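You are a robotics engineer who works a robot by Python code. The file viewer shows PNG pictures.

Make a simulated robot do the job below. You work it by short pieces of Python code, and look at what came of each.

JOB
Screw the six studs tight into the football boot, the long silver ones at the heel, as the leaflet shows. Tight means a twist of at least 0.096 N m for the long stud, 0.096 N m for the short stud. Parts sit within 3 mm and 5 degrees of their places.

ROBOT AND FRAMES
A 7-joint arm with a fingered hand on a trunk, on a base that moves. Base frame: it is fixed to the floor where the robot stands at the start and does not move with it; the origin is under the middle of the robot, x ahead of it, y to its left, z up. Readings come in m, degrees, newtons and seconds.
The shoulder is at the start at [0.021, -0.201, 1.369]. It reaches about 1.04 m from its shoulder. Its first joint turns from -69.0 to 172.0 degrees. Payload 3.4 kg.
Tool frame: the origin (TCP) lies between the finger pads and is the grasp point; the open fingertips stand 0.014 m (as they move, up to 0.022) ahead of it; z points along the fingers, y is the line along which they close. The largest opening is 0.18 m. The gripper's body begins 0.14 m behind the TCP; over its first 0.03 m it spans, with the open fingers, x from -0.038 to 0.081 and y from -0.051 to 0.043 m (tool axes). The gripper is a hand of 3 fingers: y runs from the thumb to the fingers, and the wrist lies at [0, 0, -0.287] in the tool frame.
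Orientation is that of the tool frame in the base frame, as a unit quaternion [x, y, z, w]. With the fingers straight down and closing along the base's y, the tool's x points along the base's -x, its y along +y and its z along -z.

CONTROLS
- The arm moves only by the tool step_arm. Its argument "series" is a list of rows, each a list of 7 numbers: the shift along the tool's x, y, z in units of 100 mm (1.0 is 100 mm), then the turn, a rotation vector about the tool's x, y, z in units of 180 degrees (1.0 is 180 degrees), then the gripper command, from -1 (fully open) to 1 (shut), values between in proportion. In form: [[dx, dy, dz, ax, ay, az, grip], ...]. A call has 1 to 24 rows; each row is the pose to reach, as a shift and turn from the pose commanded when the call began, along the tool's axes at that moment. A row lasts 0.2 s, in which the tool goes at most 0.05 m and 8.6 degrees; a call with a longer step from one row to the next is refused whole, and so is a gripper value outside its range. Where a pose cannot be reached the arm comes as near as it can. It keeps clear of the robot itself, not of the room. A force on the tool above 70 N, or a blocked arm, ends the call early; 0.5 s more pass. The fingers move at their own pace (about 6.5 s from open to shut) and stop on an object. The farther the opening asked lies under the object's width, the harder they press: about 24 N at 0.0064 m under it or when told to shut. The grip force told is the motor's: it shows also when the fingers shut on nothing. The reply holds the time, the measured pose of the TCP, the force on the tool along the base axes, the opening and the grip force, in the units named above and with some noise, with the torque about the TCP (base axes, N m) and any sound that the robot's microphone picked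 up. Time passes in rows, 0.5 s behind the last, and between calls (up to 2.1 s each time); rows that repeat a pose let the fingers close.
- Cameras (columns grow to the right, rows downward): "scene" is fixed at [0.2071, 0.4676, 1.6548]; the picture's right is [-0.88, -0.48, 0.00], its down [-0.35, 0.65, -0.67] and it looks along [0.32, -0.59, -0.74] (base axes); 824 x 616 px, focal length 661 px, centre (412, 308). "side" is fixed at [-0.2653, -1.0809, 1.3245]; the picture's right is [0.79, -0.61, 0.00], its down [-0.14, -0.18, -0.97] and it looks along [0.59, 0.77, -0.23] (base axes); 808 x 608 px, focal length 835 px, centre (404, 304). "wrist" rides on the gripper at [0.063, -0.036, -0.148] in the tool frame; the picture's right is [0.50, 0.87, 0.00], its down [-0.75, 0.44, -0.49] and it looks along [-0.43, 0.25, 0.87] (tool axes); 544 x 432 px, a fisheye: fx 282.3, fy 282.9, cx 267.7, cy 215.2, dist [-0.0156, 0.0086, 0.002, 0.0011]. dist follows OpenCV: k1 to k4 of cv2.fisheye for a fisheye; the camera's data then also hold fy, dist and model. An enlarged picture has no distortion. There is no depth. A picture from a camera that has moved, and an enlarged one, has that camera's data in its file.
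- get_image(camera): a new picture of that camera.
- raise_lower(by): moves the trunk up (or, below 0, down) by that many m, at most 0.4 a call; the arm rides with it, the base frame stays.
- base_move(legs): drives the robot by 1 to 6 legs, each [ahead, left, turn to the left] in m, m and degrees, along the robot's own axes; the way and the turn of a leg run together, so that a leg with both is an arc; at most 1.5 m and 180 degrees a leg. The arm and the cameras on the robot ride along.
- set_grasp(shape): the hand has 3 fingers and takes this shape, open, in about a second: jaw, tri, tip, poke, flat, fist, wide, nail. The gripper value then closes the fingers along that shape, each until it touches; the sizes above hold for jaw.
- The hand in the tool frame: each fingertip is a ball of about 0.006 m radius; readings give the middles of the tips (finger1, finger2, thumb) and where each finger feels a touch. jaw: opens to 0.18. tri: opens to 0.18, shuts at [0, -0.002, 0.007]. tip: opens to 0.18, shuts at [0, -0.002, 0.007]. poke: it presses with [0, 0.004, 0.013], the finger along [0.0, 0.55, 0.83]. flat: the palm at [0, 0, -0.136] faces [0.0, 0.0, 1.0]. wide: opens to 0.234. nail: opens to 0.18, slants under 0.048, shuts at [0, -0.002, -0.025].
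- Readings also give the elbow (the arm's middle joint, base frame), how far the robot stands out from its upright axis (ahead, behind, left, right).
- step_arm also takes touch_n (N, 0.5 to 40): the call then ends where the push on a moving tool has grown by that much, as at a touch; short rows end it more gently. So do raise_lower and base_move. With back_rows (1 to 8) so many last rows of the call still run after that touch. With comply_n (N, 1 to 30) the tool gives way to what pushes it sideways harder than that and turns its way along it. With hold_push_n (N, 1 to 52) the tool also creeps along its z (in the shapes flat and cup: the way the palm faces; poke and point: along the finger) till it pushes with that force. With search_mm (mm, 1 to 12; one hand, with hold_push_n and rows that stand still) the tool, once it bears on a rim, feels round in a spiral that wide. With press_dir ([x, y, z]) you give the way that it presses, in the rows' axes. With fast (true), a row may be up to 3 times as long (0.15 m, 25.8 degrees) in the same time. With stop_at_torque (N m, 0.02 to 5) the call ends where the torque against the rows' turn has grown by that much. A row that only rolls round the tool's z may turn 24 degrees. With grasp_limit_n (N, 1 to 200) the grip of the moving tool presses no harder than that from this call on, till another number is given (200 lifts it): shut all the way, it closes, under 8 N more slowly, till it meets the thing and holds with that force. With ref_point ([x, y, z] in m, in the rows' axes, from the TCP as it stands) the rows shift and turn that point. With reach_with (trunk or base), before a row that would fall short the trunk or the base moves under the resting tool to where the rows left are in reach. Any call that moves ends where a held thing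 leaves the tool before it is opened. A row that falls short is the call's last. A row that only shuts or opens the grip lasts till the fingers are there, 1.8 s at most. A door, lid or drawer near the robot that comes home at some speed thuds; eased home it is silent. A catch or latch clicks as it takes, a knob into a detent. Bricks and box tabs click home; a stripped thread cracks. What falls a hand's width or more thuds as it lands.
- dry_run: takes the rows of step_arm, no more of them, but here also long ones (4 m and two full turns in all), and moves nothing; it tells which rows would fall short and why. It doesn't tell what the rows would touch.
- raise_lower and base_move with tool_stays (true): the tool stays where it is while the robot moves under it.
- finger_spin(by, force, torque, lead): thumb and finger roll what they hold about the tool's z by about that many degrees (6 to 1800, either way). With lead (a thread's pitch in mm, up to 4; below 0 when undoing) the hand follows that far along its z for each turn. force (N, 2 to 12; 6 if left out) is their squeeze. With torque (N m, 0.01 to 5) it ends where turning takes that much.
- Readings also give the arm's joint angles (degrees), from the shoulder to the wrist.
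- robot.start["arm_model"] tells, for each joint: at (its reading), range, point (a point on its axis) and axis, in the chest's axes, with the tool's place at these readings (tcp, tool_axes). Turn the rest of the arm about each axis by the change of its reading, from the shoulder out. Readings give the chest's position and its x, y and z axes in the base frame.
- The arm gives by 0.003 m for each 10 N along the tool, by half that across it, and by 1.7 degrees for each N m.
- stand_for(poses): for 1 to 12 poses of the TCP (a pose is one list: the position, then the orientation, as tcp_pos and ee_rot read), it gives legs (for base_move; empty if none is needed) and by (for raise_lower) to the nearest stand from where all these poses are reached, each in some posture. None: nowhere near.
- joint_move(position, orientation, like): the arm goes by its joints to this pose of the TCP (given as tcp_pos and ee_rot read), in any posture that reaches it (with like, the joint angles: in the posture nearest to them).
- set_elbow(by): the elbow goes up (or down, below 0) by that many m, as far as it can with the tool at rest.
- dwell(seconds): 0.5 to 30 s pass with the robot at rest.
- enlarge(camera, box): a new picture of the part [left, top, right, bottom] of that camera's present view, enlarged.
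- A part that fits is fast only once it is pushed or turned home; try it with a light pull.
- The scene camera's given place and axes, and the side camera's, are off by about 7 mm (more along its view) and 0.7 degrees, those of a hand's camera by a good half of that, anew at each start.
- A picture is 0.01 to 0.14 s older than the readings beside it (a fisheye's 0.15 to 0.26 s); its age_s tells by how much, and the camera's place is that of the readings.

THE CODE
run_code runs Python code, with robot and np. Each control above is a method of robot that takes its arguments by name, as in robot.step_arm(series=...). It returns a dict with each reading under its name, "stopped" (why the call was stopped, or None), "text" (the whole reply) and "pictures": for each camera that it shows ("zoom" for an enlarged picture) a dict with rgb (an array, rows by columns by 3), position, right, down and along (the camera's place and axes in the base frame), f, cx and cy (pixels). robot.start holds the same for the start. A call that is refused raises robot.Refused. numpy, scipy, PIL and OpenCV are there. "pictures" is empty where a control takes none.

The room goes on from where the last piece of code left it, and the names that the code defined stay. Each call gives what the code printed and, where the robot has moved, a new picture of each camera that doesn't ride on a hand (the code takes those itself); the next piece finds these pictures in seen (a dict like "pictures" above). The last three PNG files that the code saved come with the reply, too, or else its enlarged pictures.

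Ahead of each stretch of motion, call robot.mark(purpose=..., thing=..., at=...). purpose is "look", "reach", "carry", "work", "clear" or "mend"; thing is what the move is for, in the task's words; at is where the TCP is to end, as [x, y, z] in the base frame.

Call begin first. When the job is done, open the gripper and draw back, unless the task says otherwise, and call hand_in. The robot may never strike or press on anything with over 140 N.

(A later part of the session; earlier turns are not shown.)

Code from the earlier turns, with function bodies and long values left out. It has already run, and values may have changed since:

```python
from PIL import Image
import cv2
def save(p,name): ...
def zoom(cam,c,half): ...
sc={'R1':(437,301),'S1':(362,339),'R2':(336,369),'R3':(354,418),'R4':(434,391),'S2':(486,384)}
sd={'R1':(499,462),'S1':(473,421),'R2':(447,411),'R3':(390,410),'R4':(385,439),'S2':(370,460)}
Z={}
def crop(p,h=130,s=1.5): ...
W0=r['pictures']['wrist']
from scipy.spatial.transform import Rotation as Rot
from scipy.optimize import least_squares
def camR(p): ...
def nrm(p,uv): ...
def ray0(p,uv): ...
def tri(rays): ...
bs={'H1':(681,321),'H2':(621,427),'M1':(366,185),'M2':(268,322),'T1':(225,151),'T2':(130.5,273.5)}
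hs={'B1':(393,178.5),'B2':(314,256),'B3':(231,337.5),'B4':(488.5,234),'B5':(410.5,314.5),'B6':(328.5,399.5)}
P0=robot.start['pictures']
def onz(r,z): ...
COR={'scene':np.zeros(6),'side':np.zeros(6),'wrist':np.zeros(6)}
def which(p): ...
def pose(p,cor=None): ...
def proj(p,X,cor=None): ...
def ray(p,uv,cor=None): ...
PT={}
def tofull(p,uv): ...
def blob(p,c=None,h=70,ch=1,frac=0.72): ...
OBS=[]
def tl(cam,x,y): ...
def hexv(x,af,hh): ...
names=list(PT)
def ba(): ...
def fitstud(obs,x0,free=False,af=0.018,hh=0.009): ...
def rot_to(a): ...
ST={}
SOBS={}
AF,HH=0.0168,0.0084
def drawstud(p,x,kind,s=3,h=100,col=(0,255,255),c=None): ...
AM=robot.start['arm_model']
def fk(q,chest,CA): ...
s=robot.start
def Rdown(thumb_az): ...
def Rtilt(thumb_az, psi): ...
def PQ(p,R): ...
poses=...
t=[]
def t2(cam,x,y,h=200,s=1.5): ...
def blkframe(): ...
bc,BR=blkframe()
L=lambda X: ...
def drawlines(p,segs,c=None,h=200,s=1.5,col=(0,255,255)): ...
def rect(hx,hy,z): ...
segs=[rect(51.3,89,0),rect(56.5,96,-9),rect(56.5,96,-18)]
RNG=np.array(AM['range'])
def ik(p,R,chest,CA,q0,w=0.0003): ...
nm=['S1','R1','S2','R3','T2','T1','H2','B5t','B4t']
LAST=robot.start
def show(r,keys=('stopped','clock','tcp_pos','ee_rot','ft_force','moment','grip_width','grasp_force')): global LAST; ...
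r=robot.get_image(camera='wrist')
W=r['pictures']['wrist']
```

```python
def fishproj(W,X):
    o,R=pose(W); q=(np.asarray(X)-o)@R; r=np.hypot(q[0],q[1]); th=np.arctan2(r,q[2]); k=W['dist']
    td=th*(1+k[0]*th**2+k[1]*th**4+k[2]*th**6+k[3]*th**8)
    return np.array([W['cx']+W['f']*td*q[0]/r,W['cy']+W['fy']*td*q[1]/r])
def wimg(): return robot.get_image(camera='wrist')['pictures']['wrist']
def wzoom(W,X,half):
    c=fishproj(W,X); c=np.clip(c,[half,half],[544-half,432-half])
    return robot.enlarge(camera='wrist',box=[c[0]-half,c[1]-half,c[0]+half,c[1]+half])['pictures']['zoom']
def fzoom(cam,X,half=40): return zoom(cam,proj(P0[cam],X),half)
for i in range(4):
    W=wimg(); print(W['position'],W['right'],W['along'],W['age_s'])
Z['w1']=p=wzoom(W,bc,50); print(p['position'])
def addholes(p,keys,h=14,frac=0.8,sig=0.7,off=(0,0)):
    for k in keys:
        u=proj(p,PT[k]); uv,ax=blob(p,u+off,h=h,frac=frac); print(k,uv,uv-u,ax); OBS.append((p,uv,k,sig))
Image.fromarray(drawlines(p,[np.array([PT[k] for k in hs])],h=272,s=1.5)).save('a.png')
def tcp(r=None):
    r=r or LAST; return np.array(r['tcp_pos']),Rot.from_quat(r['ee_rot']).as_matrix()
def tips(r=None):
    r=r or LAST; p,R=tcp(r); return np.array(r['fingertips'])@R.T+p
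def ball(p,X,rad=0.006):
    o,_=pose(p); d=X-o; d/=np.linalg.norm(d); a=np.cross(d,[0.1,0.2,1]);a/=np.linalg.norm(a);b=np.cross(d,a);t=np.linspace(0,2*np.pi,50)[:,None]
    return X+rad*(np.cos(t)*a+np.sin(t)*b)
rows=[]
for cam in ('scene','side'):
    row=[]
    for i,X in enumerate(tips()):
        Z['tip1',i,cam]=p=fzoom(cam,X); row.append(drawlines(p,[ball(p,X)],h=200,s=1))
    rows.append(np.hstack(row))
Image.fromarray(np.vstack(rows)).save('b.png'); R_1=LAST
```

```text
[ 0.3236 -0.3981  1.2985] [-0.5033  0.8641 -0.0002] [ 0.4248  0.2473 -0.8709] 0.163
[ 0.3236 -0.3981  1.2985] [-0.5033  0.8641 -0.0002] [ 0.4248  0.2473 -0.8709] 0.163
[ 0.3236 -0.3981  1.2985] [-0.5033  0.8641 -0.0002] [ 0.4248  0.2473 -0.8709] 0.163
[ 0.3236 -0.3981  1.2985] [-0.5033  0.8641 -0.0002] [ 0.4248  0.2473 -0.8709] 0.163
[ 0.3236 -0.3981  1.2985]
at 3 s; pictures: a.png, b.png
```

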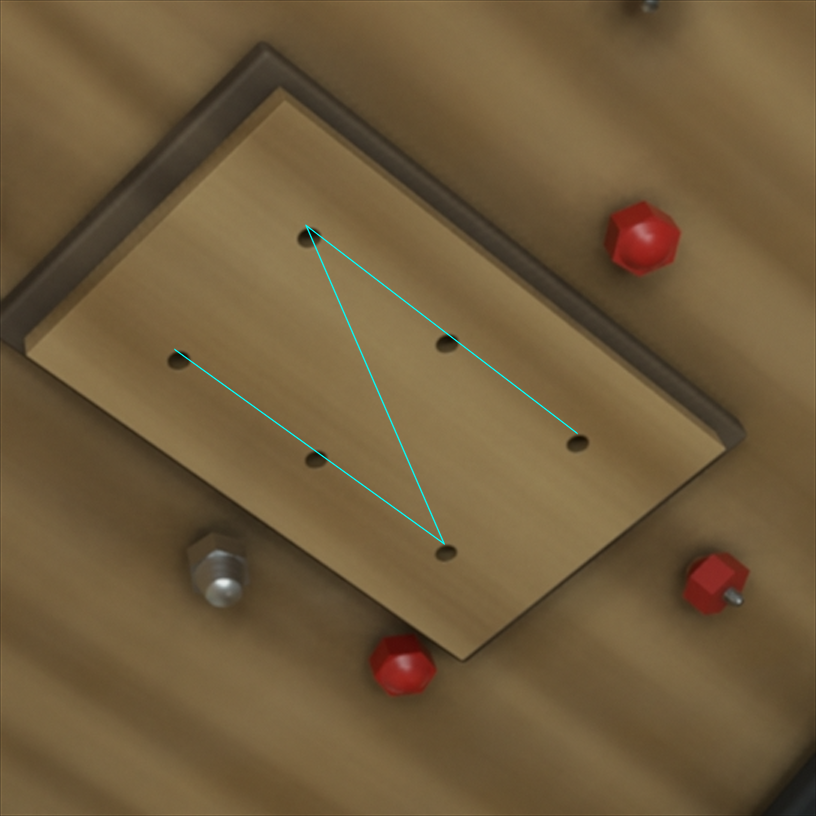

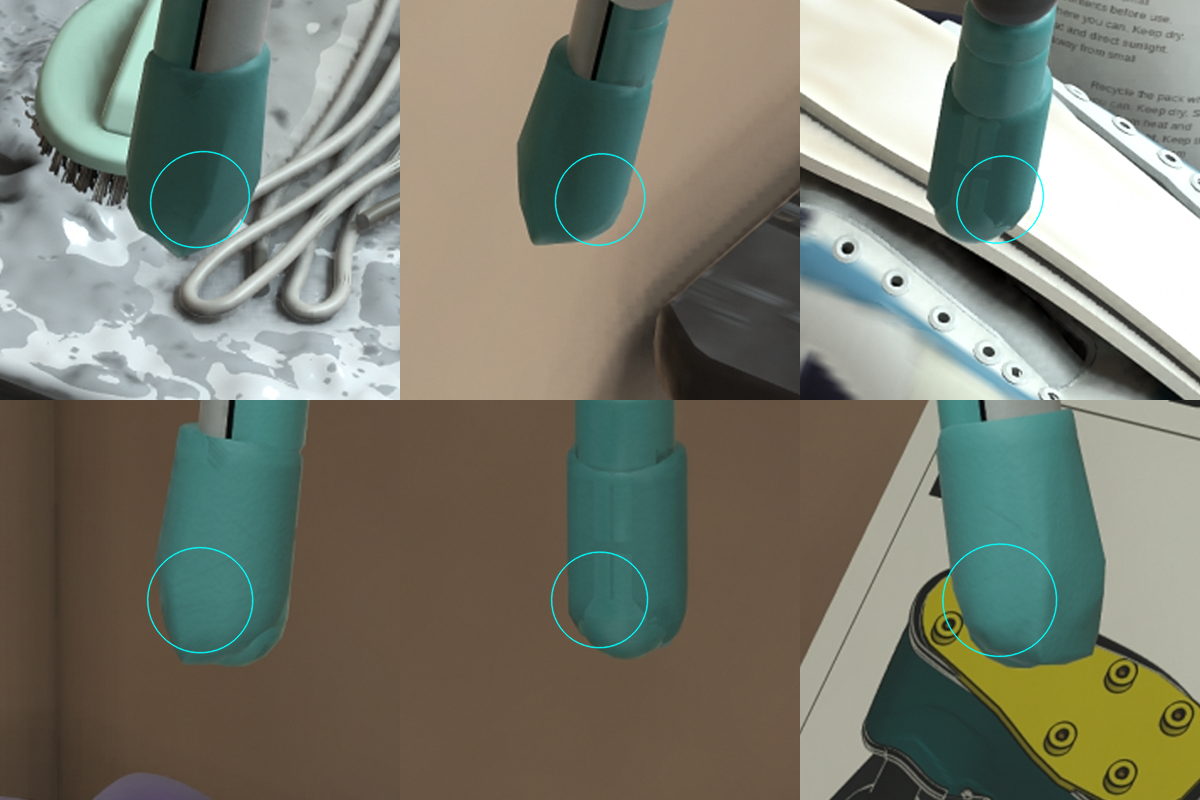

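```python
addholes(Z['w1'],hs,h=20,off=(0,7))
ba()
def refit():
    global bc,BR
    for k in ST:
        if k in SOBS:
            c0=np.mean([tri([ray(o[0],o[2]) for o in SOBS[k]])[0]],0)
            if k not in C0: C0[k]=ST[k][:3]-c0
            ST[k]=fitstud(SOBS[k],np.r_[c0+C0[k],ST[k][3:]],False,AF,HH).x
    bc,BR=blkframe()
C0={}
_c={k:v.copy() for k,v in COR.items()}
for k in ST: ST[k]=fitstud(SOBS[k],ST[k],False,AF,HH).x
refit(); print(ST)
from scipy.interpolate import CubicSpline
from scipy.spatial.transform import Slerp
def gval(w): return float(np.clip(1-w/0.09,-1,1))
def mkrows(Ps,Rs,g,ref=None):
    p0,R0=ref or tcp(); g=np.broadcast_to(g,len(Ps))
    return [list(map(float,np.r_[R0.T@(p-p0)*10,Rot.from_matrix(R0.T@R).as_rotvec()/np.pi,gi])) for p,R,gi in zip(Ps,Rs,g)]
def ease(n):
    t=np.arange(1,n+1)/n; return 0.5-0.5*np.cos(np.pi*t)
def bez(C,s):
    C=[np.array(c,float) for c in C]
    while len(C)>1: C=[(1-s)*a+s*b for a,b in zip(C[:-1],C[1:])]
    return C[0]
def path(p1,R1,n,via=(),rs=(0,1),ref=None):
    p0,R0=ref or tcp(); C=[p0]+list(via)+[p1]
    u=np.linspace(0,1,400); X=np.array([bez(C,s) for s in u]); d=np.r_[0,np.cumsum(np.linalg.norm(np.diff(X,axis=0),axis=1))]+1e-9*u
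    s=ease(n); Ps=[bez(C,np.interp(si*d[-1],d,u)) for si in s]
    sl=Slerp([0,1],Rot.from_matrix([R0,R1])); Rs=sl(np.clip((s-rs[0])/(rs[1]-rs[0]),0,1)).as_matrix()
    return Ps,Rs
tgt=ST['S1'][:3]+[0,0,0.013+0.05]
Ps,Rs=path(tgt,Rdown(-116.6),24,via=[tgt+[0,0,0.1]])
rows=mkrows(Ps,Rs,gval(0.026))
print(robot.dry_run(series=rows)['text'])
```

```text
B1 [119.2103 240.2438] [2.917  7.3876] [12.515  16.0326]
B2 [210.6951 306.3422] [1.856  6.7759] [11.769  15.4854]
B3 [297.2652 368.7654] [1.1351 6.2395] [10.8498 15.1506]
B4 [206.1345 158.3838] [2.0735 8.1328] [13.2498 16.6324]
B5 [298.3244 228.9624] [1.3002 7.2931] [12.4616 16.2757]
B6 [385.4201 295.4883] [0.5058 6.5506] [11.618  15.8675]
cost 15.031773052977464 {'scene': array([-0.0072,  0.0025, -0.0095,  0.0001, -0.002 ,  0.0046]), 'side': array([-0.006 ,  0.0053, -0.0002,  0.0001,  0.0039,  0.0026]), 'wrist': array([-0.0025, -0.0003, -0.0055, -0.0043, -0.0032,  0.007 ])}
{'R1': array([ 0.5542, -0.2414,  0.8009, -0.0225, -0.0049,  0.7619]), 'S1': array([ 0.6223, -0.1029,  0.8022,  0.1703,  0.1684,  1.3563]), 'R2': array([ 0.6278, -0.0311,  0.8022,  0.0978,  0.0523,  0.4719]), 'R3': array([ 0.5551,  0.0364,  0.8082,  2.5178, -0.5555,  0.3589]), 'R4': array([ 0.4711, -0.0675,  0.8009, -0.0022,  0.0148,  0.4985]), 'S2': array([ 0.4114, -0.1162,  0.8084,  1.1275, -1.7182, -0.2569])}
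every row is in reach
fingertips at the last pose, as now bent (base frame): [[0.569, -0.022, 0.86], [0.718, -0.097, 0.86], [0.579, -0.188, 0.86]]
at 3 s; pictures: scene, side
```

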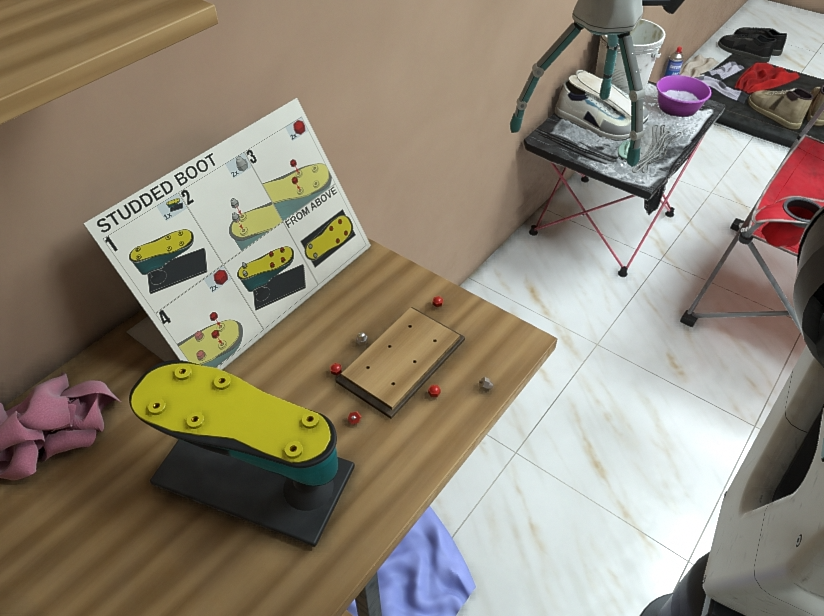

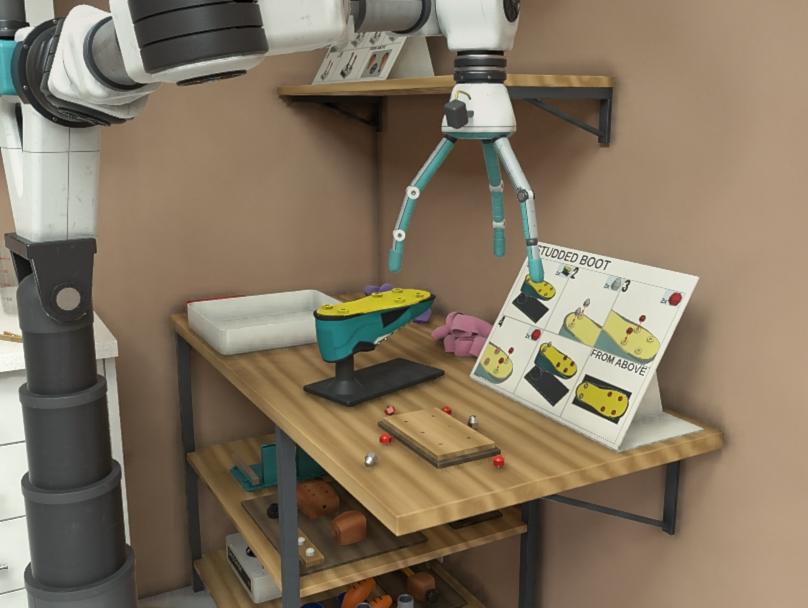

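```python
FIX=[] # (pic,uv,X,sigma)
T1=tips(R_1)
for (i,cam),u in {(0,'scene'):(190,197),(1,'scene'):(182,196),(2,'scene'):(181,197),(0,'side'):(232,212),(1,'side'):(227,208),(2,'side'):(222,209)}.items():
    FIX.append((Z['tip1',i,cam],t2(cam,*u,s=1),T1[i],12))
def ba(verbose=True):
    keys=sorted({tuple(o[0]['position']) for o in OBS if which(o[0])=='wrist'}); n0=18+3*len(names)
    def f(x):
        cor={'scene':x[0:6],'side':x[6:12],'wrist':x[12:18]}; P={k:x[18+3*i:21+3*i] for i,k in enumerate(names)}
        E={k:x[n0+6*i:n0+6*i+6] for i,k in enumerate(keys)}
        r=[]
        for p,uv,k,s in OBS:
            key=tuple(p['position'])
            r.append((proj(p,P[k],{'wrist':cor['wrist']+E[key]} if key in E else cor)-uv)/s)
        r+=[(proj(p,X,cor)-uv)/s for p,uv,X,s in FIX]
        sg=np.array([.004,.004,.007,.007,.007,.007])
        r+= [cor['scene']/sg,cor['side']/sg,cor['wrist']/sg/0.55]+[e/np.array([.0007]*3+[.002]*3) for e in E.values()]
        for g in (list(bs),list(hs)):
            z=np.array([P[k][2] for k in g]); r.append((z-z.mean())/0.0001)
        return np.concatenate(r)
    s=least_squares(f,np.r_[COR['scene'],COR['side'],COR['wrist'],np.concatenate([PT[k] for k in names]),np.zeros(6*len(keys))],x_scale=1e-3)
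    x=s.x; COR.update({'scene':x[0:6],'side':x[6:12],'wrist':x[12:18]}); PT.update({k:x[18+3*i:21+3*i] for i,k in enumerate(names)})
    if verbose: print('cost',s.cost,COR); print(x[n0:].reshape(-1,6))
def refit(keys=None):
    global bc,BR
    for k in keys or sc:
        c=tri([ray(P0['scene'],sc[k]),ray(P0['side'],sd[k])])[0]
        ax={'R3':(0.14,-0.55,-0.82),'S2':(-.83,-.33,-.45)}.get(k,(0,0,1))
        s=min([fitstud(SOBS[k],np.r_[c-0.005*np.array(ax),(rot_to(ax)*Rot.from_euler('z',a,degrees=True)).as_rotvec()],False,AF,HH) for a in (0,20,40)],key=lambda s:s.cost)
        ST[k]=s.x; print(k,s.x[:3],np.sqrt(2*s.cost/len(s.fun)).round(2))
    bc,BR=blkframe()
ba();refit()
```

```text
cost 7.5525518781977885 {'scene': array([ 0.0021,  0.0024, -0.0046,  0.0017, -0.0019,  0.0007]), 'side': array([-0.005 ,  0.0028,  0.0067,  0.0001, -0.0015,  0.002 ]), 'wrist': array([-0.0006, -0.0004, -0.0081, -0.0006,  0.0015,  0.0002])}
[[ 0.0001  0.0004 -0.     -0.0015  0.0001  0.0002]
 [-0.0001 -0.0004 -0.0003  0.0013  0.0003 -0.0002]]
R1 [ 0.5444 -0.2422  0.8082] 1.51
S1 [ 0.6159 -0.1054  0.808 ] 0.61
R2 [ 0.6194 -0.0326  0.808 ] 0.49
R3 [0.5443 0.0328 0.8153] 0.84
R4 [ 0.4618 -0.0703  0.808 ] 0.96
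S2 [ 0.403  -0.1188  0.8155] 0.85
at 3 s; pictures: none, as the robot has not moved
```

```python
tgt=ST['S1'][:3]+[0,0,0.013+0.05]
Ps,Rs=path(tgt,Rdown(-116.6),24,via=[tgt+[0,0,0.1]])
robot.mark(purpose='reach',thing='first long silver stud',at=list(map(float,ST['S1'][:3]+[0,0,0.013])))
show(robot.step_arm(series=mkrows(Ps,Rs,gval(0.025)))); print(tgt, LAST['pictures'].keys())
```

```text
clock: 8.9
tcp_pos: [0.6157, -0.1042, 0.8719]
ee_rot: [0.229, 0.973, 0.001, 0.003]
ft_force: [0.0, -0.4, -0.3]
moment: [-0.05, -0.02, -0.01]
grip_width: 0.024
grasp_force: 0.0
shape: tip
fingertips: [[0.016, 0.0089, 0.0066], [-0.0153, 0.0088, 0.007], [0.0, -0.0193, 0.0072]]
joint angles: [56.5, 47.5, -74.4, 96.4, 66.3, -82.6, -16.0]
elbow: [0.3, -0.2902, 1.219]
joints allow a turn about the tool's z of: [260.0, -160.0]
trunk travel left (down, up): [-0.474, 0.068]
robot x, y, heading: [0.0409, 0.1727, 0.4]
stands out: [0.643, 0.281, 0.267, 0.55]
chest position: [0.0454, 0.1645, 1.3669]
chest axes: [[1.0, 0.0018, -0.0053], [-0.0018, 1.0, 0.0046], [0.0053, -0.0046, 1.0]]
[ 0.6159 -0.1054  0.871 ] dict_keys([])
at 9 s; pictures: scene, side
```

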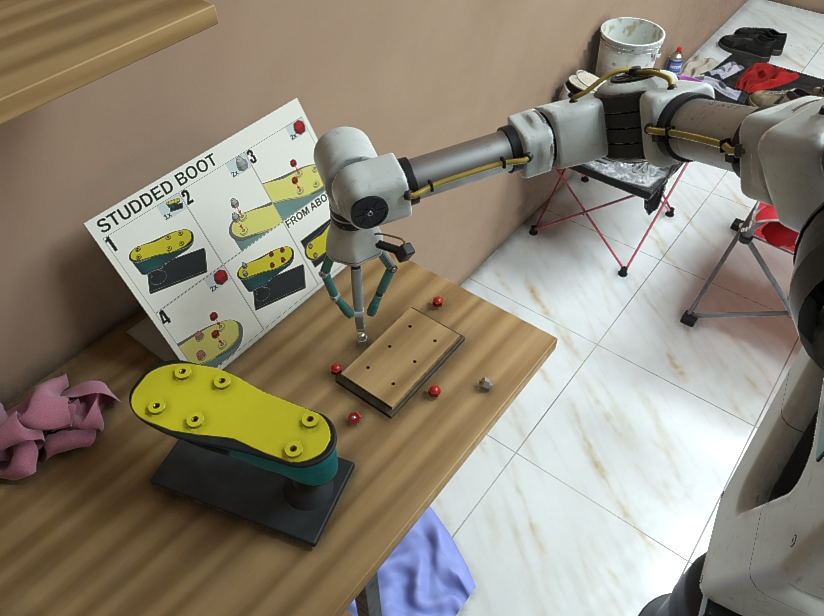

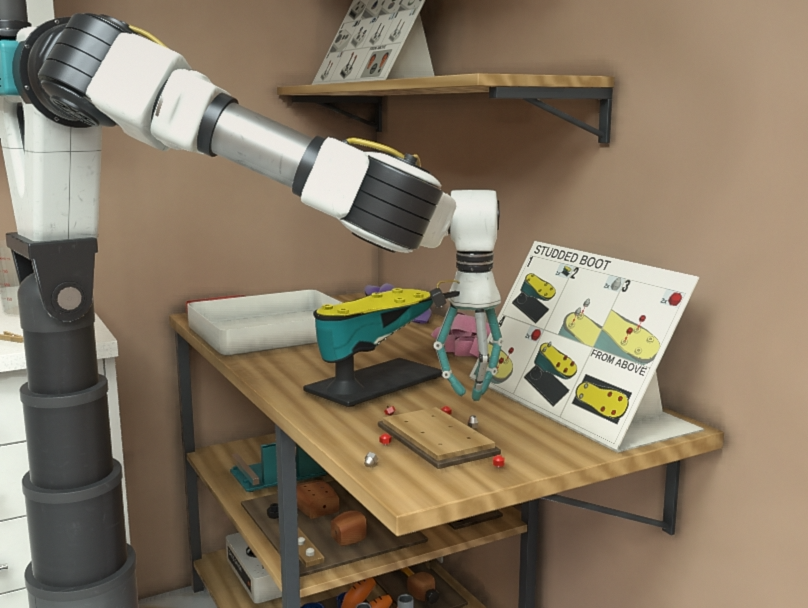

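```python
R_2=LAST
W=wimg(); print(W['position'],W['right'],W['along'])
T=tips()
for cam in ('scene','side'): Z['tip2',cam]=fzoom(cam,T.mean(0))
Z['w2s']=wzoom(W,(T.mean(0)+ST['S1'][:3])/2,65)
Z['w2b']=wzoom(W,bc,100)
Z['hand2','side']=zoom('side',(470,295),150)
Z['hand2b','side']=zoom('side',(470,345),80)
Z['hand2','scene']=zoom('scene',(362,290),70)
Image.fromarray(np.hstack([drawlines(Z['tip2',cam],[ball(Z['tip2',cam],X) for X in T],h=250,s=1.4) for cam in ('scene','side')])).save('a.png')
p=Z['w2s']
Image.fromarray(np.hstack([drawlines(p,[ball(p,X) for X in T]+[v[[0,1,2,3,4,5,0]] for v in hexv(ST['S1'],AF,HH)],h=272,s=1.4),drawlines(Z['w2b'],[np.array([PT[k] for k in hs])],h=272,s=1.4)])).save('b.png')
Image.fromarray(np.hstack([Z['hand2','side']['rgb'][:,200:600],Z['hand2b','side']['rgb'][:,150:650],Z['hand2','scene']['rgb'][:608,150:750]])).save('c.png')
```

```text
[ 0.5425 -0.1093  1.0203] [-0.0597  0.9983 -0.0008] [ 0.497   0.0289 -0.8673]
at 9 s; pictures: a.png, b.png, c.png
```

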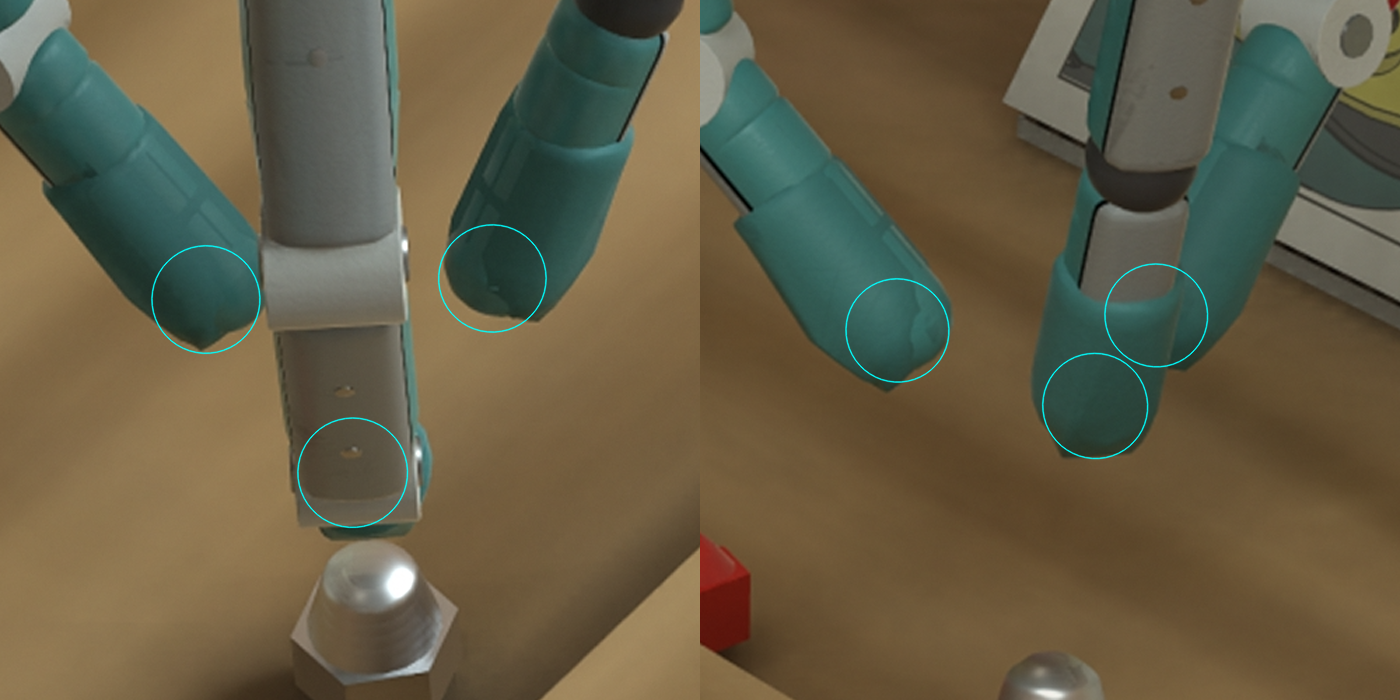

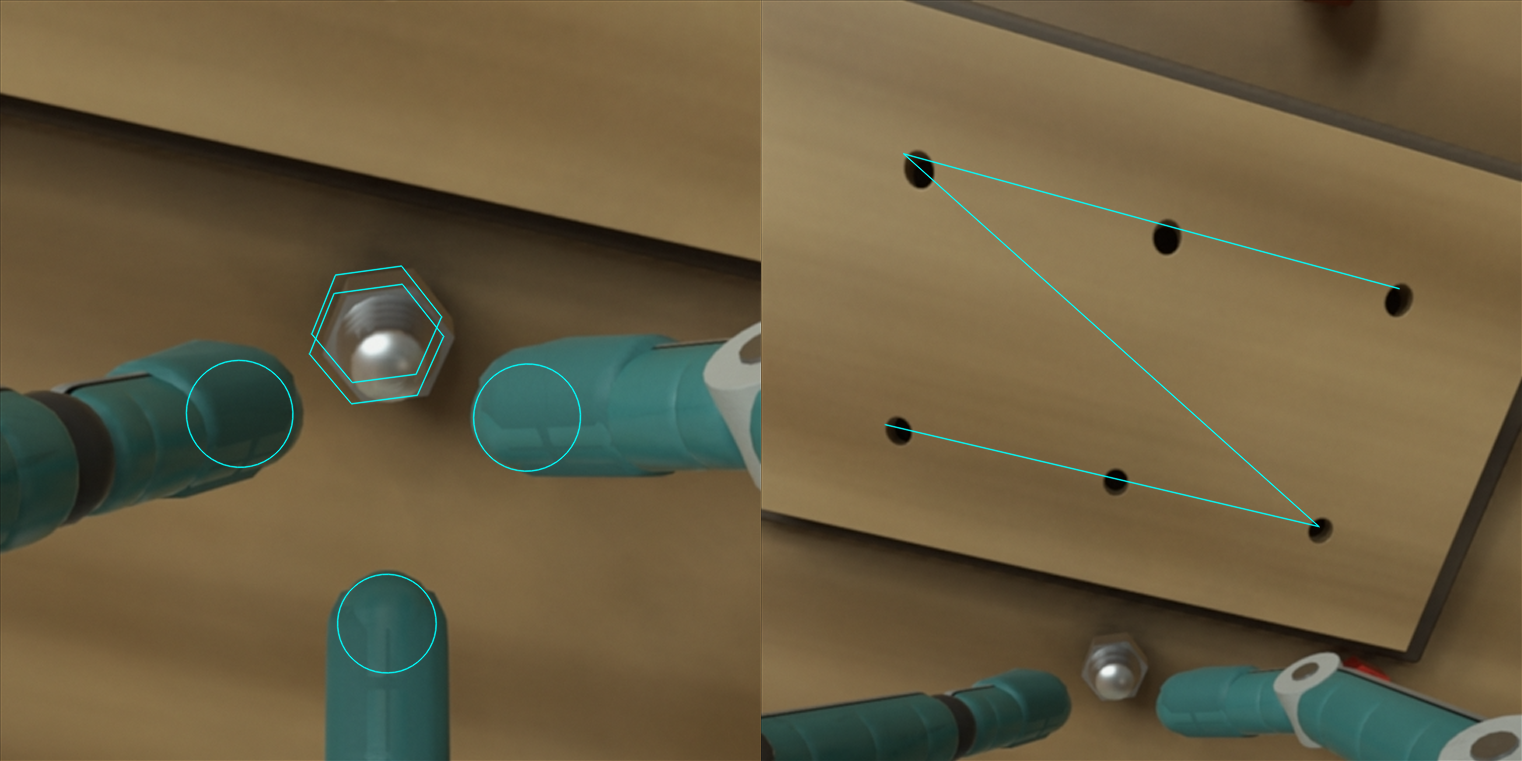

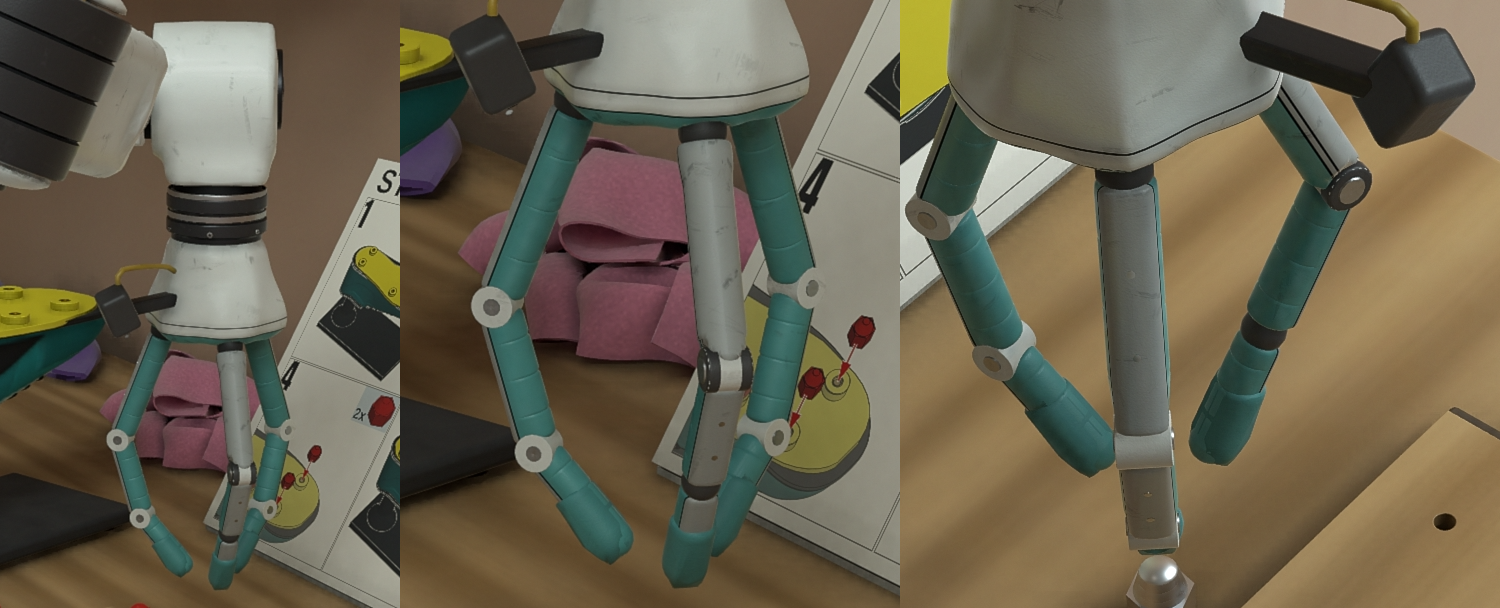

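```python
for r_,p in ((robot.start,W0),(R_1,Z['w1']),(R_2,Z['w2s'])):
    tp,tR=tcp(r_); print(tR.T@(p['position']-tp),Rot.from_matrix(tR.T@camR(p)).as_rotvec())
addholes(Z['w2b'],hs,h=26,frac=0.6,sig=0.5,off=(3,5))
T=tips(R_2)
def t3(x,y,h=272,s=1.4): return np.array([272-h+(x+.5)/s,272-h+(y+.5)/s])
for i,u in enumerate([(525,413),(387.5,621),(248,411)]): FIX.append((Z['w2s'],t3(*u),T[i],3))
FIX.append((Z['tip2','scene'],t2('scene',210,283,250,1.4),T[1],4))
FIX.append((Z['tip2','scene'],t2('scene',499,263,250,1.4),T[2],4))
FIX.append((Z['tip2','side'],t2('side',200,320,250,1.4),T[0],4))
FIX.append((Z['tip2','side'],t2('side',394,398,250,1.4),T[2],4))
ba();refit()
for p,uv,X,s in FIX: print(which(p),proj(p,X)-uv)
# finger joints: intersect side-view rays with the finger's radial plane
tp,tR=tcp(R_2)
def onplane(r,p0,n): o,d=r; return o+d*((p0-o)@n)/(d@n)
u1=tR@np.array([.866,.5,0]); n1=np.cross(u1,tR[:,2])
for n,u in (('dip',(535,453)),('pip',(491,307)),('base',(572,105))):
    X=onplane(ray(Z['hand2b','side'],(u[0]-400+150,u[1])),tp,n1)-tp; print(n,X@u1,X@tR[:,2])
for n,u in (('nail',(188,390)),('bulge',(112,338)),('capback',(35,224)),('capfront',(135,155)),('inner',(252,318))):
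    X=onplane(ray(Z['tip2','side'],t2('side',*u,250,1.4)),tp,n1)-tp; print(n,X@u1,X@tR[:,2])
o,d=ray(Z['hand2','side'],(215+200,22)); X=tri([(o,d),(tp,tR[:,2])])[0]; print('wrist top',X-tp)
```

```text
[ 0.0621 -0.0371 -0.1464] [-0.4679 -0.2658  1.0209]
[ 0.0605 -0.0373 -0.1483] [-0.4683 -0.2698  1.0232]
[ 0.0624 -0.0367 -0.1489] [-0.4658 -0.2706  1.0244]
B1 [ 98.5386 307.8118] [9.9335 4.5146] [17.5313 20.334 ]
B2 [253.3552 344.2193] [5.0228 3.4127] [17.0032 18.3236]
B3 [399.2767 378.633 ] [0.7637 2.5037] [15.0606 18.3839]
B4 [113.084  121.2831] [11.2097 11.4388] [20.8489 27.2008]
B5 [289.9896 169.4752] [4.9521 9.5726] [19.7352 24.9324]
B6 [455.3402 214.3069] [-0.7159  8.0688] [17.9701 23.8801]
cost 12.623240841032326 {'scene': array([ 0.0026,  0.0036, -0.0082,  0.0015, -0.003 ,  0.0001]), 'side': array([-0.0048,  0.0031,  0.0019, -0.0002, -0.0021,  0.0017]), 'wrist': array([-0.0008,  0.0008, -0.0118,  0.0023,  0.0005, -0.0015])}
[[-0.0001  0.0003  0.0001 -0.0011 -0.0006  0.0003]
 [ 0.0001 -0.0003  0.      0.0015  0.0003  0.0001]
 [-0.0003  0.0002 -0.0005  0.0001  0.0001 -0.0008]]
R1 [ 0.5448 -0.2418  0.8064] 1.56
S1 [ 0.6164 -0.1045  0.8062] 0.64
R2 [ 0.6199 -0.0313  0.8062] 0.49
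R3 [0.5444 0.0343 0.8134] 0.8
R4 [ 0.4616 -0.0693  0.8062] 0.98
S2 [ 0.4026 -0.118   0.8137] 0.77
scene [-10.5072  -6.1769]
scene [ 7.1349 -3.1034]
scene [ 4.3305 -1.4195]
side [-2.3428 -5.164 ]
side [-4.8364 -1.3217]
side [ 0.936  -1.7076]
wrist [1.1729 1.8235]
wrist [ 1.1963 -2.4971]
wrist [-1.6271  0.3439]
scene [2.6957 1.7455]
scene [0.1462 1.1857]
side [0.0377 0.2761]
side [ 2.1634 -1.7628]
dip 0.045950892073362046 -0.02032159929009115
pip 0.061192853088458586 -0.06891939010538632
base 0.034175633302514045 -0.1388839090303485
nail 0.01976453567505618 0.015476218736929366
bulge 0.029062145590516775 0.010051633335488393
capback 0.038553720163708866 -0.003049399880482233
capfront 0.026450169406854664 -0.012830159631327557
inner 0.012105444073506623 0.005728617640406185
wrist top [-0.003   0.0007  0.3261]
at 9 s; pictures: none, as the robot has not moved
```

```python
from scipy.spatial import ConvexHull
def sph(n=300):
    i=np.arange(n)+.5; ph=np.arccos(1-2*i/n); th=np.pi*(1+5**.5)*i; return np.c_[np.cos(th)*np.sin(ph),np.sin(th)*np.sin(ph),np.cos(ph)]
S_=sph(); a_=np.linspace(0,2*np.pi,36,endpoint=False)
ring=lambda s,r,n0=0:np.c_[s+0*a_,n0+r*np.cos(a_),r*np.sin(a_)]
hp=np.vstack([S_*6.3,ring(-21,7.6,-.5),ring(-3,7.5,0),ring(1,6.9,0),[[4.9,7.0,4],[4.9,7.0,-4],[-5.5,9.5,4.5],[-5.5,9.5,-4.5]]])
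H_=ConvexHull(hp); rng=np.random.default_rng(0); ex=[]
for s_ in H_.simplices:
    A=np.linalg.norm(np.cross(hp[s_[1]]-hp[s_[0]],hp[s_[2]]-hp[s_[0]]))/2
    for _ in range(int(A*1.5)): ex.append(rng.dirichlet([1,1,1])@hp[s_])
CAP=np.vstack([hp[H_.vertices],ex])/1000
LINK=np.vstack([ring(s,6.8) for s in range(-36,-20,3)]+[S_[::3]*9+[-39,0,0]])/1000
UD=np.array([[.866,.5,0],[-.866,.5,0],[0,-1,0]])
def cap(i,tip,ang=45,link=False):
    u=UD[i]; z=np.array([0,0,1.]); a=np.radians(ang); s=-u*np.sin(a)+z*np.cos(a); n=u*np.cos(a)+z*np.sin(a)
    return tip+(np.vstack([CAP,LINK]) if link else CAP)@np.array([s,n,np.cross(s,n)])
def outline(p,X):
    h=ConvexHull(proj(p,X)).vertices; return X[np.r_[h,h[0]]]
tp,tR=tcp(R_2); caps=[cap(i,np.array(R_2['fingertips'][i]))@tR.T+tp for i in range(3)]
Image.fromarray(np.hstack([drawlines(p,[outline(p,X) for X in caps],h=200,s=1.3) for p in (Z['tip2','scene'],Z['tip2','side'],Z['w2s'])])).save('a.png')
def sdbox(q,h):
    d=np.abs(q)-h; return np.linalg.norm(np.maximum(d,0),axis=-1)+np.minimum(d.max(-1),0)
def sdblock(X):
    q=(X-bc)@BR*1000
    return np.minimum(sdbox(q-[0,0,-9],np.array([51.3,89.2,9])),sdbox(q-[0,0,-18],np.array([56.7,99.2,9.4])))
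def handpts(c,R,w): # c: centre of the three balls
    return [cap(i,UD[i]*(w/2+0.0063),link=True)@R.T+c for i in range(3)]
for az in (-116.6,-122,-126,-129):
    for w in (0.024,0.021,0.018):
        print(az,w,[[sdblock(X).min().round(1) for X in handpts(ST['S1'][:3]+[0,0,h],Rdown(az),w)] for h in (0.006,0.007)])
```

```text
-116.6 0.024 [[np.float64(-1.6), np.float64(31.7), np.float64(6.4)], [np.float64(-1.2), np.float64(31.7), np.float64(6.7)]]
-116.6 0.021 [[np.float64(-1.3), np.float64(30.2), np.float64(6.9)], [np.float64(-0.6), np.float64(30.3), np.float64(7.1)]]
-116.6 0.018 [[np.float64(-0.7), np.float64(28.7), np.float64(7.3)], [np.float64(-0.3), np.float64(28.8), np.float64(7.5)]]
-122 0.024 [[np.float64(-0.9), np.float64(31.9), np.float64(4.0)], [np.float64(-0.3), np.float64(32.0), np.float64(4.3)]]
-122 0.021 [[np.float64(-0.2), np.float64(30.4), np.float64(4.6)], [np.float64(-0.0), np.float64(30.5), np.float64(4.9)]]
-122 0.018 [[np.float64(0.5), np.float64(28.9), np.float64(5.1)], [np.float64(0.9), np.float64(29.0), np.float64(5.4)]]
-126 0.024 [[np.float64(0.2), np.float64(32.1), np.float64(2.4)], [np.float64(0.6), np.float64(32.1), np.float64(2.7)]]
-126 0.021 [[np.float64(1.0), np.float64(30.6), np.float64(3.0)], [np.float64(1.4), np.float64(30.6), np.float64(3.3)]]
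-126 0.018 [[np.float64(1.8), np.float64(29.1), np.float64(3.7)], [np.float64(2.1), np.float64(29.1), np.float64(4.0)]]
-129 0.024 [[np.float64(1.3), np.float64(32.1), np.float64(1.2)], [np.float64(1.7), np.float64(32.1), np.float64(1.6)]]
-129 0.021 [[np.float64(2.1), np.float64(30.6), np.float64(1.9)], [np.float64(2.4), np.float64(30.6), np.float64(2.2)]]
-129 0.018 [[np.float64(2.8), np.float64(29.1), np.float64(2.7)], [np.float64(3.0), np.float64(29.1), np.float64(2.9)]]
at 9 s; pictures: a.png
```

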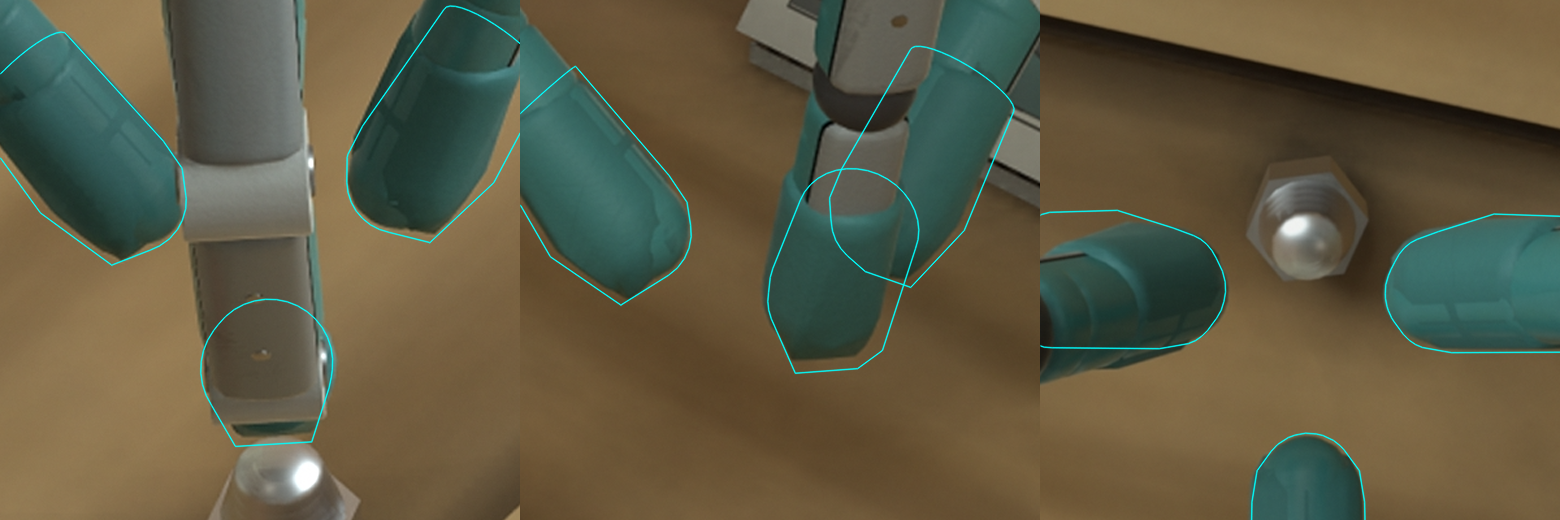

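```python
tp,tR=tcp(R_2); o,R=pose(Z['w2s']); MNT=[tR.T@(o-tp),tR.T@R]; print(MNT)
COR['none']=np.zeros(6)
def attach(p,tp,tR):
    q=dict(p); q['position']=tp+tR@MNT[0]; q['_R']=tR@MNT[1]; q['_w']='none'; return q
def toolpic(p): return attach(p,np.zeros(3),np.eye(3))
def go(p1,R1,n,w=None,g=None,via=(),rs=(0,1),ref=None,**kw):
    Ps,Rs=path(np.array(p1),R1,n,via,rs,ref)
    r=robot.step_arm(series=mkrows(Ps,Rs,gval(w) if g is None else g,ref),**kw); brief(r); return r
def brief(r):
    global LAST
    LAST=r; skip=('shape','trunk travel','robot x','stands out','chest')
    print('\n'.join(l for l in r['text'].split('\n') if not l.startswith(skip))); print('--')
tgt=ST['S1'][:3]+[0,0,0.007+0.017]
go(tgt,Rdown(-126),7,w=0.022,touch_n=3); print(tgt)
def hexsegs(x):
    V=hexv(x[:6],AF,HH); return [v[[0,1,2,3,4,5,0]] for v in V]+[V[:,i] for i in range(6)]
def look(X=None,half=65):
    tp,tR=tcp(); X=tp+tR[:,2]*0.009 if X is None else X
    W=wimg(); return {'scene':fzoom('scene',X),'side':fzoom('side',X),'wrist':wzoom(attach(W,tp,tR),X,half),'W':W,'r':LAST}
V=look(); R_3=LAST; Z['w3b']=wzoom(V['W'],bc,120)
def view(V,segs=(),name='a.png',tpose=None,h=150,balls=True):
    tp,tR=tpose or tcp(V['r']); T=np.array(V['r']['fingertips'])@tR.T+tp; ims=[]
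    for cam in ('scene','side','wrist'):
        p=V[cam] if cam!='wrist' else attach(V[cam],tp,tR)
        ims.append(drawlines(p,([ball(p,X) for X in T] if balls else [])+list(segs),h=h,s=260/h))
    Image.fromarray(np.hstack(ims)).save(name)
view(V,hexsegs(ST['S1']))
Image.fromarray(drawlines(Z['w3b'],[np.array([PT[k] for k in hs])],h=272,s=1.2)).save('b.png')
```

```text
[array([ 0.0665, -0.04  , -0.1595]), array([[ 0.4999, -0.7545, -0.4253],
       [ 0.8661,  0.4362,  0.2442],
       [ 0.0013, -0.4904,  0.8715]])]
clock: 11.5
tcp_pos: [0.6152, -0.1064, 0.8313]
ee_rot: [0.311, 0.95, -0.001, -0.003]
ft_force: [0.3, 0.4, 0.2]
moment: [-0.02, 0.01, 0.01]
grip_width: 0.0218
grasp_force: 0.2
fingertips: [[0.0153, 0.0076, 0.0068], [-0.0149, 0.0083, 0.0075], [-0.0002, -0.0177, 0.0068]]
joint angles: [54.4, 45.4, -75.8, 91.8, 64.8, -79.4, -7.9]
elbow: [0.3017, -0.282, 1.204]
joints allow a turn about the tool's z of: [250.0, -160.0]
--
[ 0.6164 -0.1045  0.8302]
at 12 s; pictures: scene, side, a.png, b.png
```

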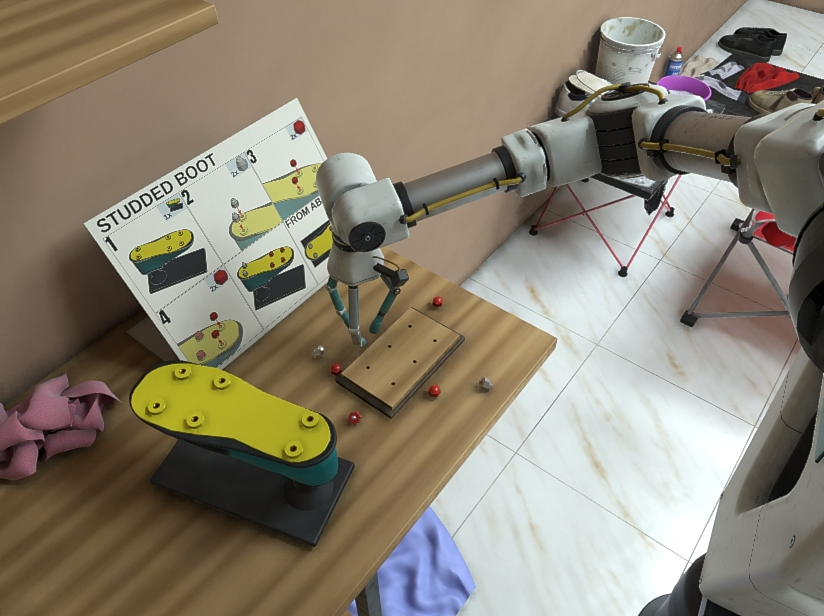

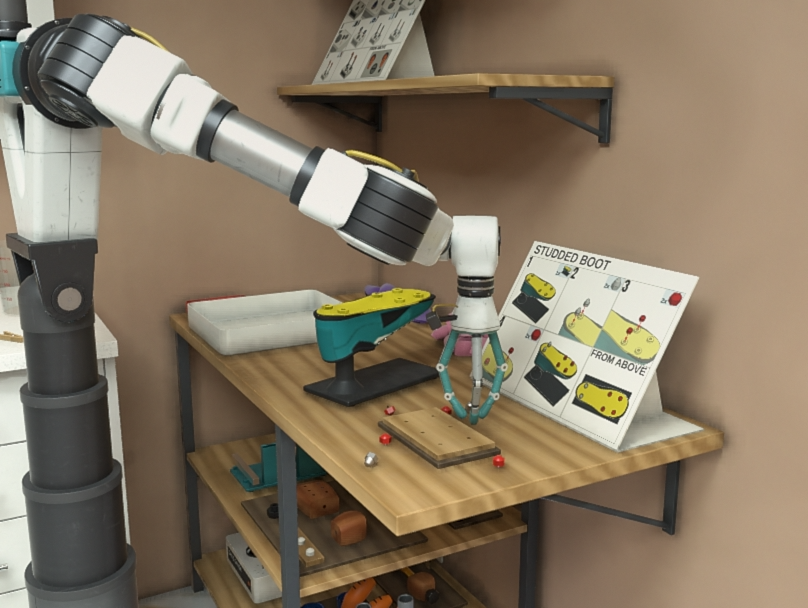

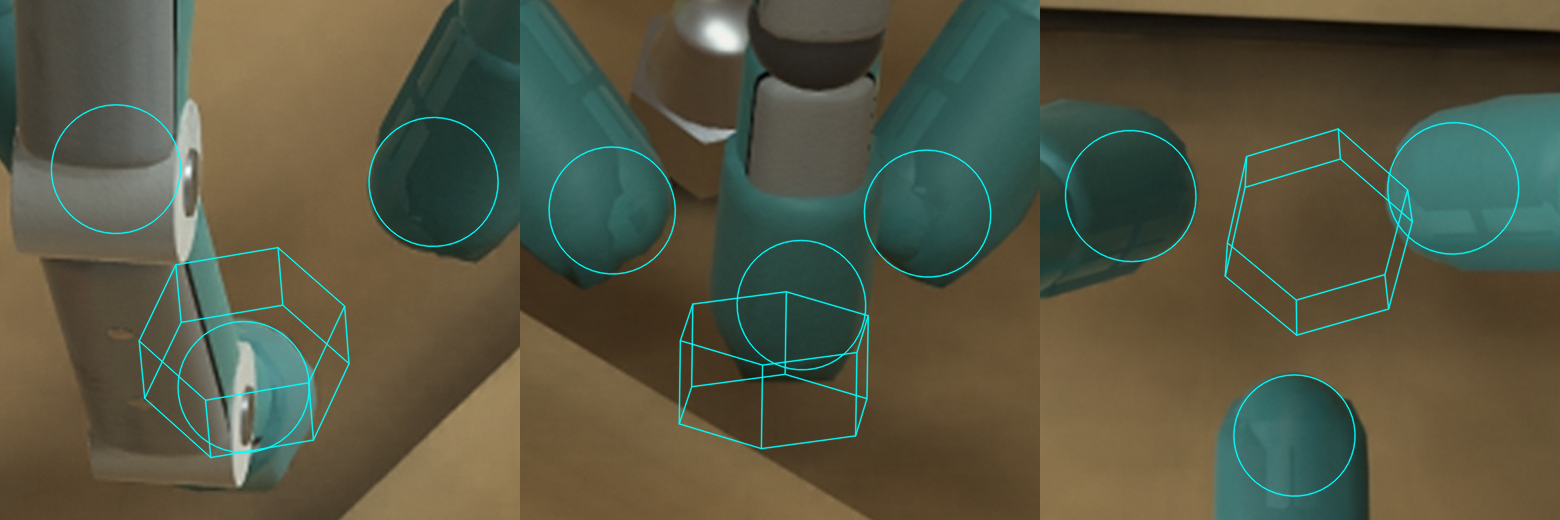

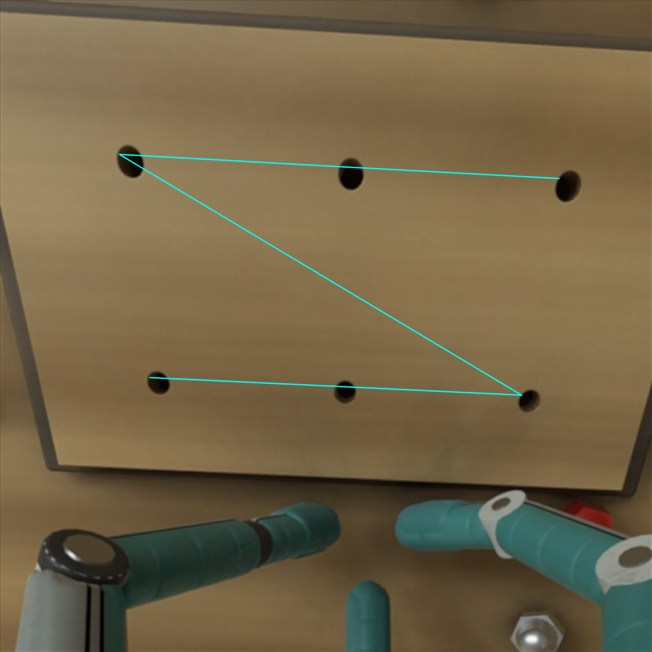

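```python
X=onz(ray(P0['scene'],(318,352)),0.814); print(X)
V=look(X,half=60); 
Image.fromarray(np.hstack([crop(V[c],h=130,s=2) for c in ('scene','side')]+[cv2.resize(V['wrist']['rgb'],(520,520))])).save('a.png')
save(V['W'],'b.png')
d=np.abs(seen['scene']['rgb'].astype(int)-P0['scene']['rgb']).clip(0,85)*3; Image.fromarray(d.astype(np.uint8)).save('c.png')
```

```text
[ 0.6634 -0.0446  0.814 ]
at 12 s; pictures: a.png, b.png, c.png
```

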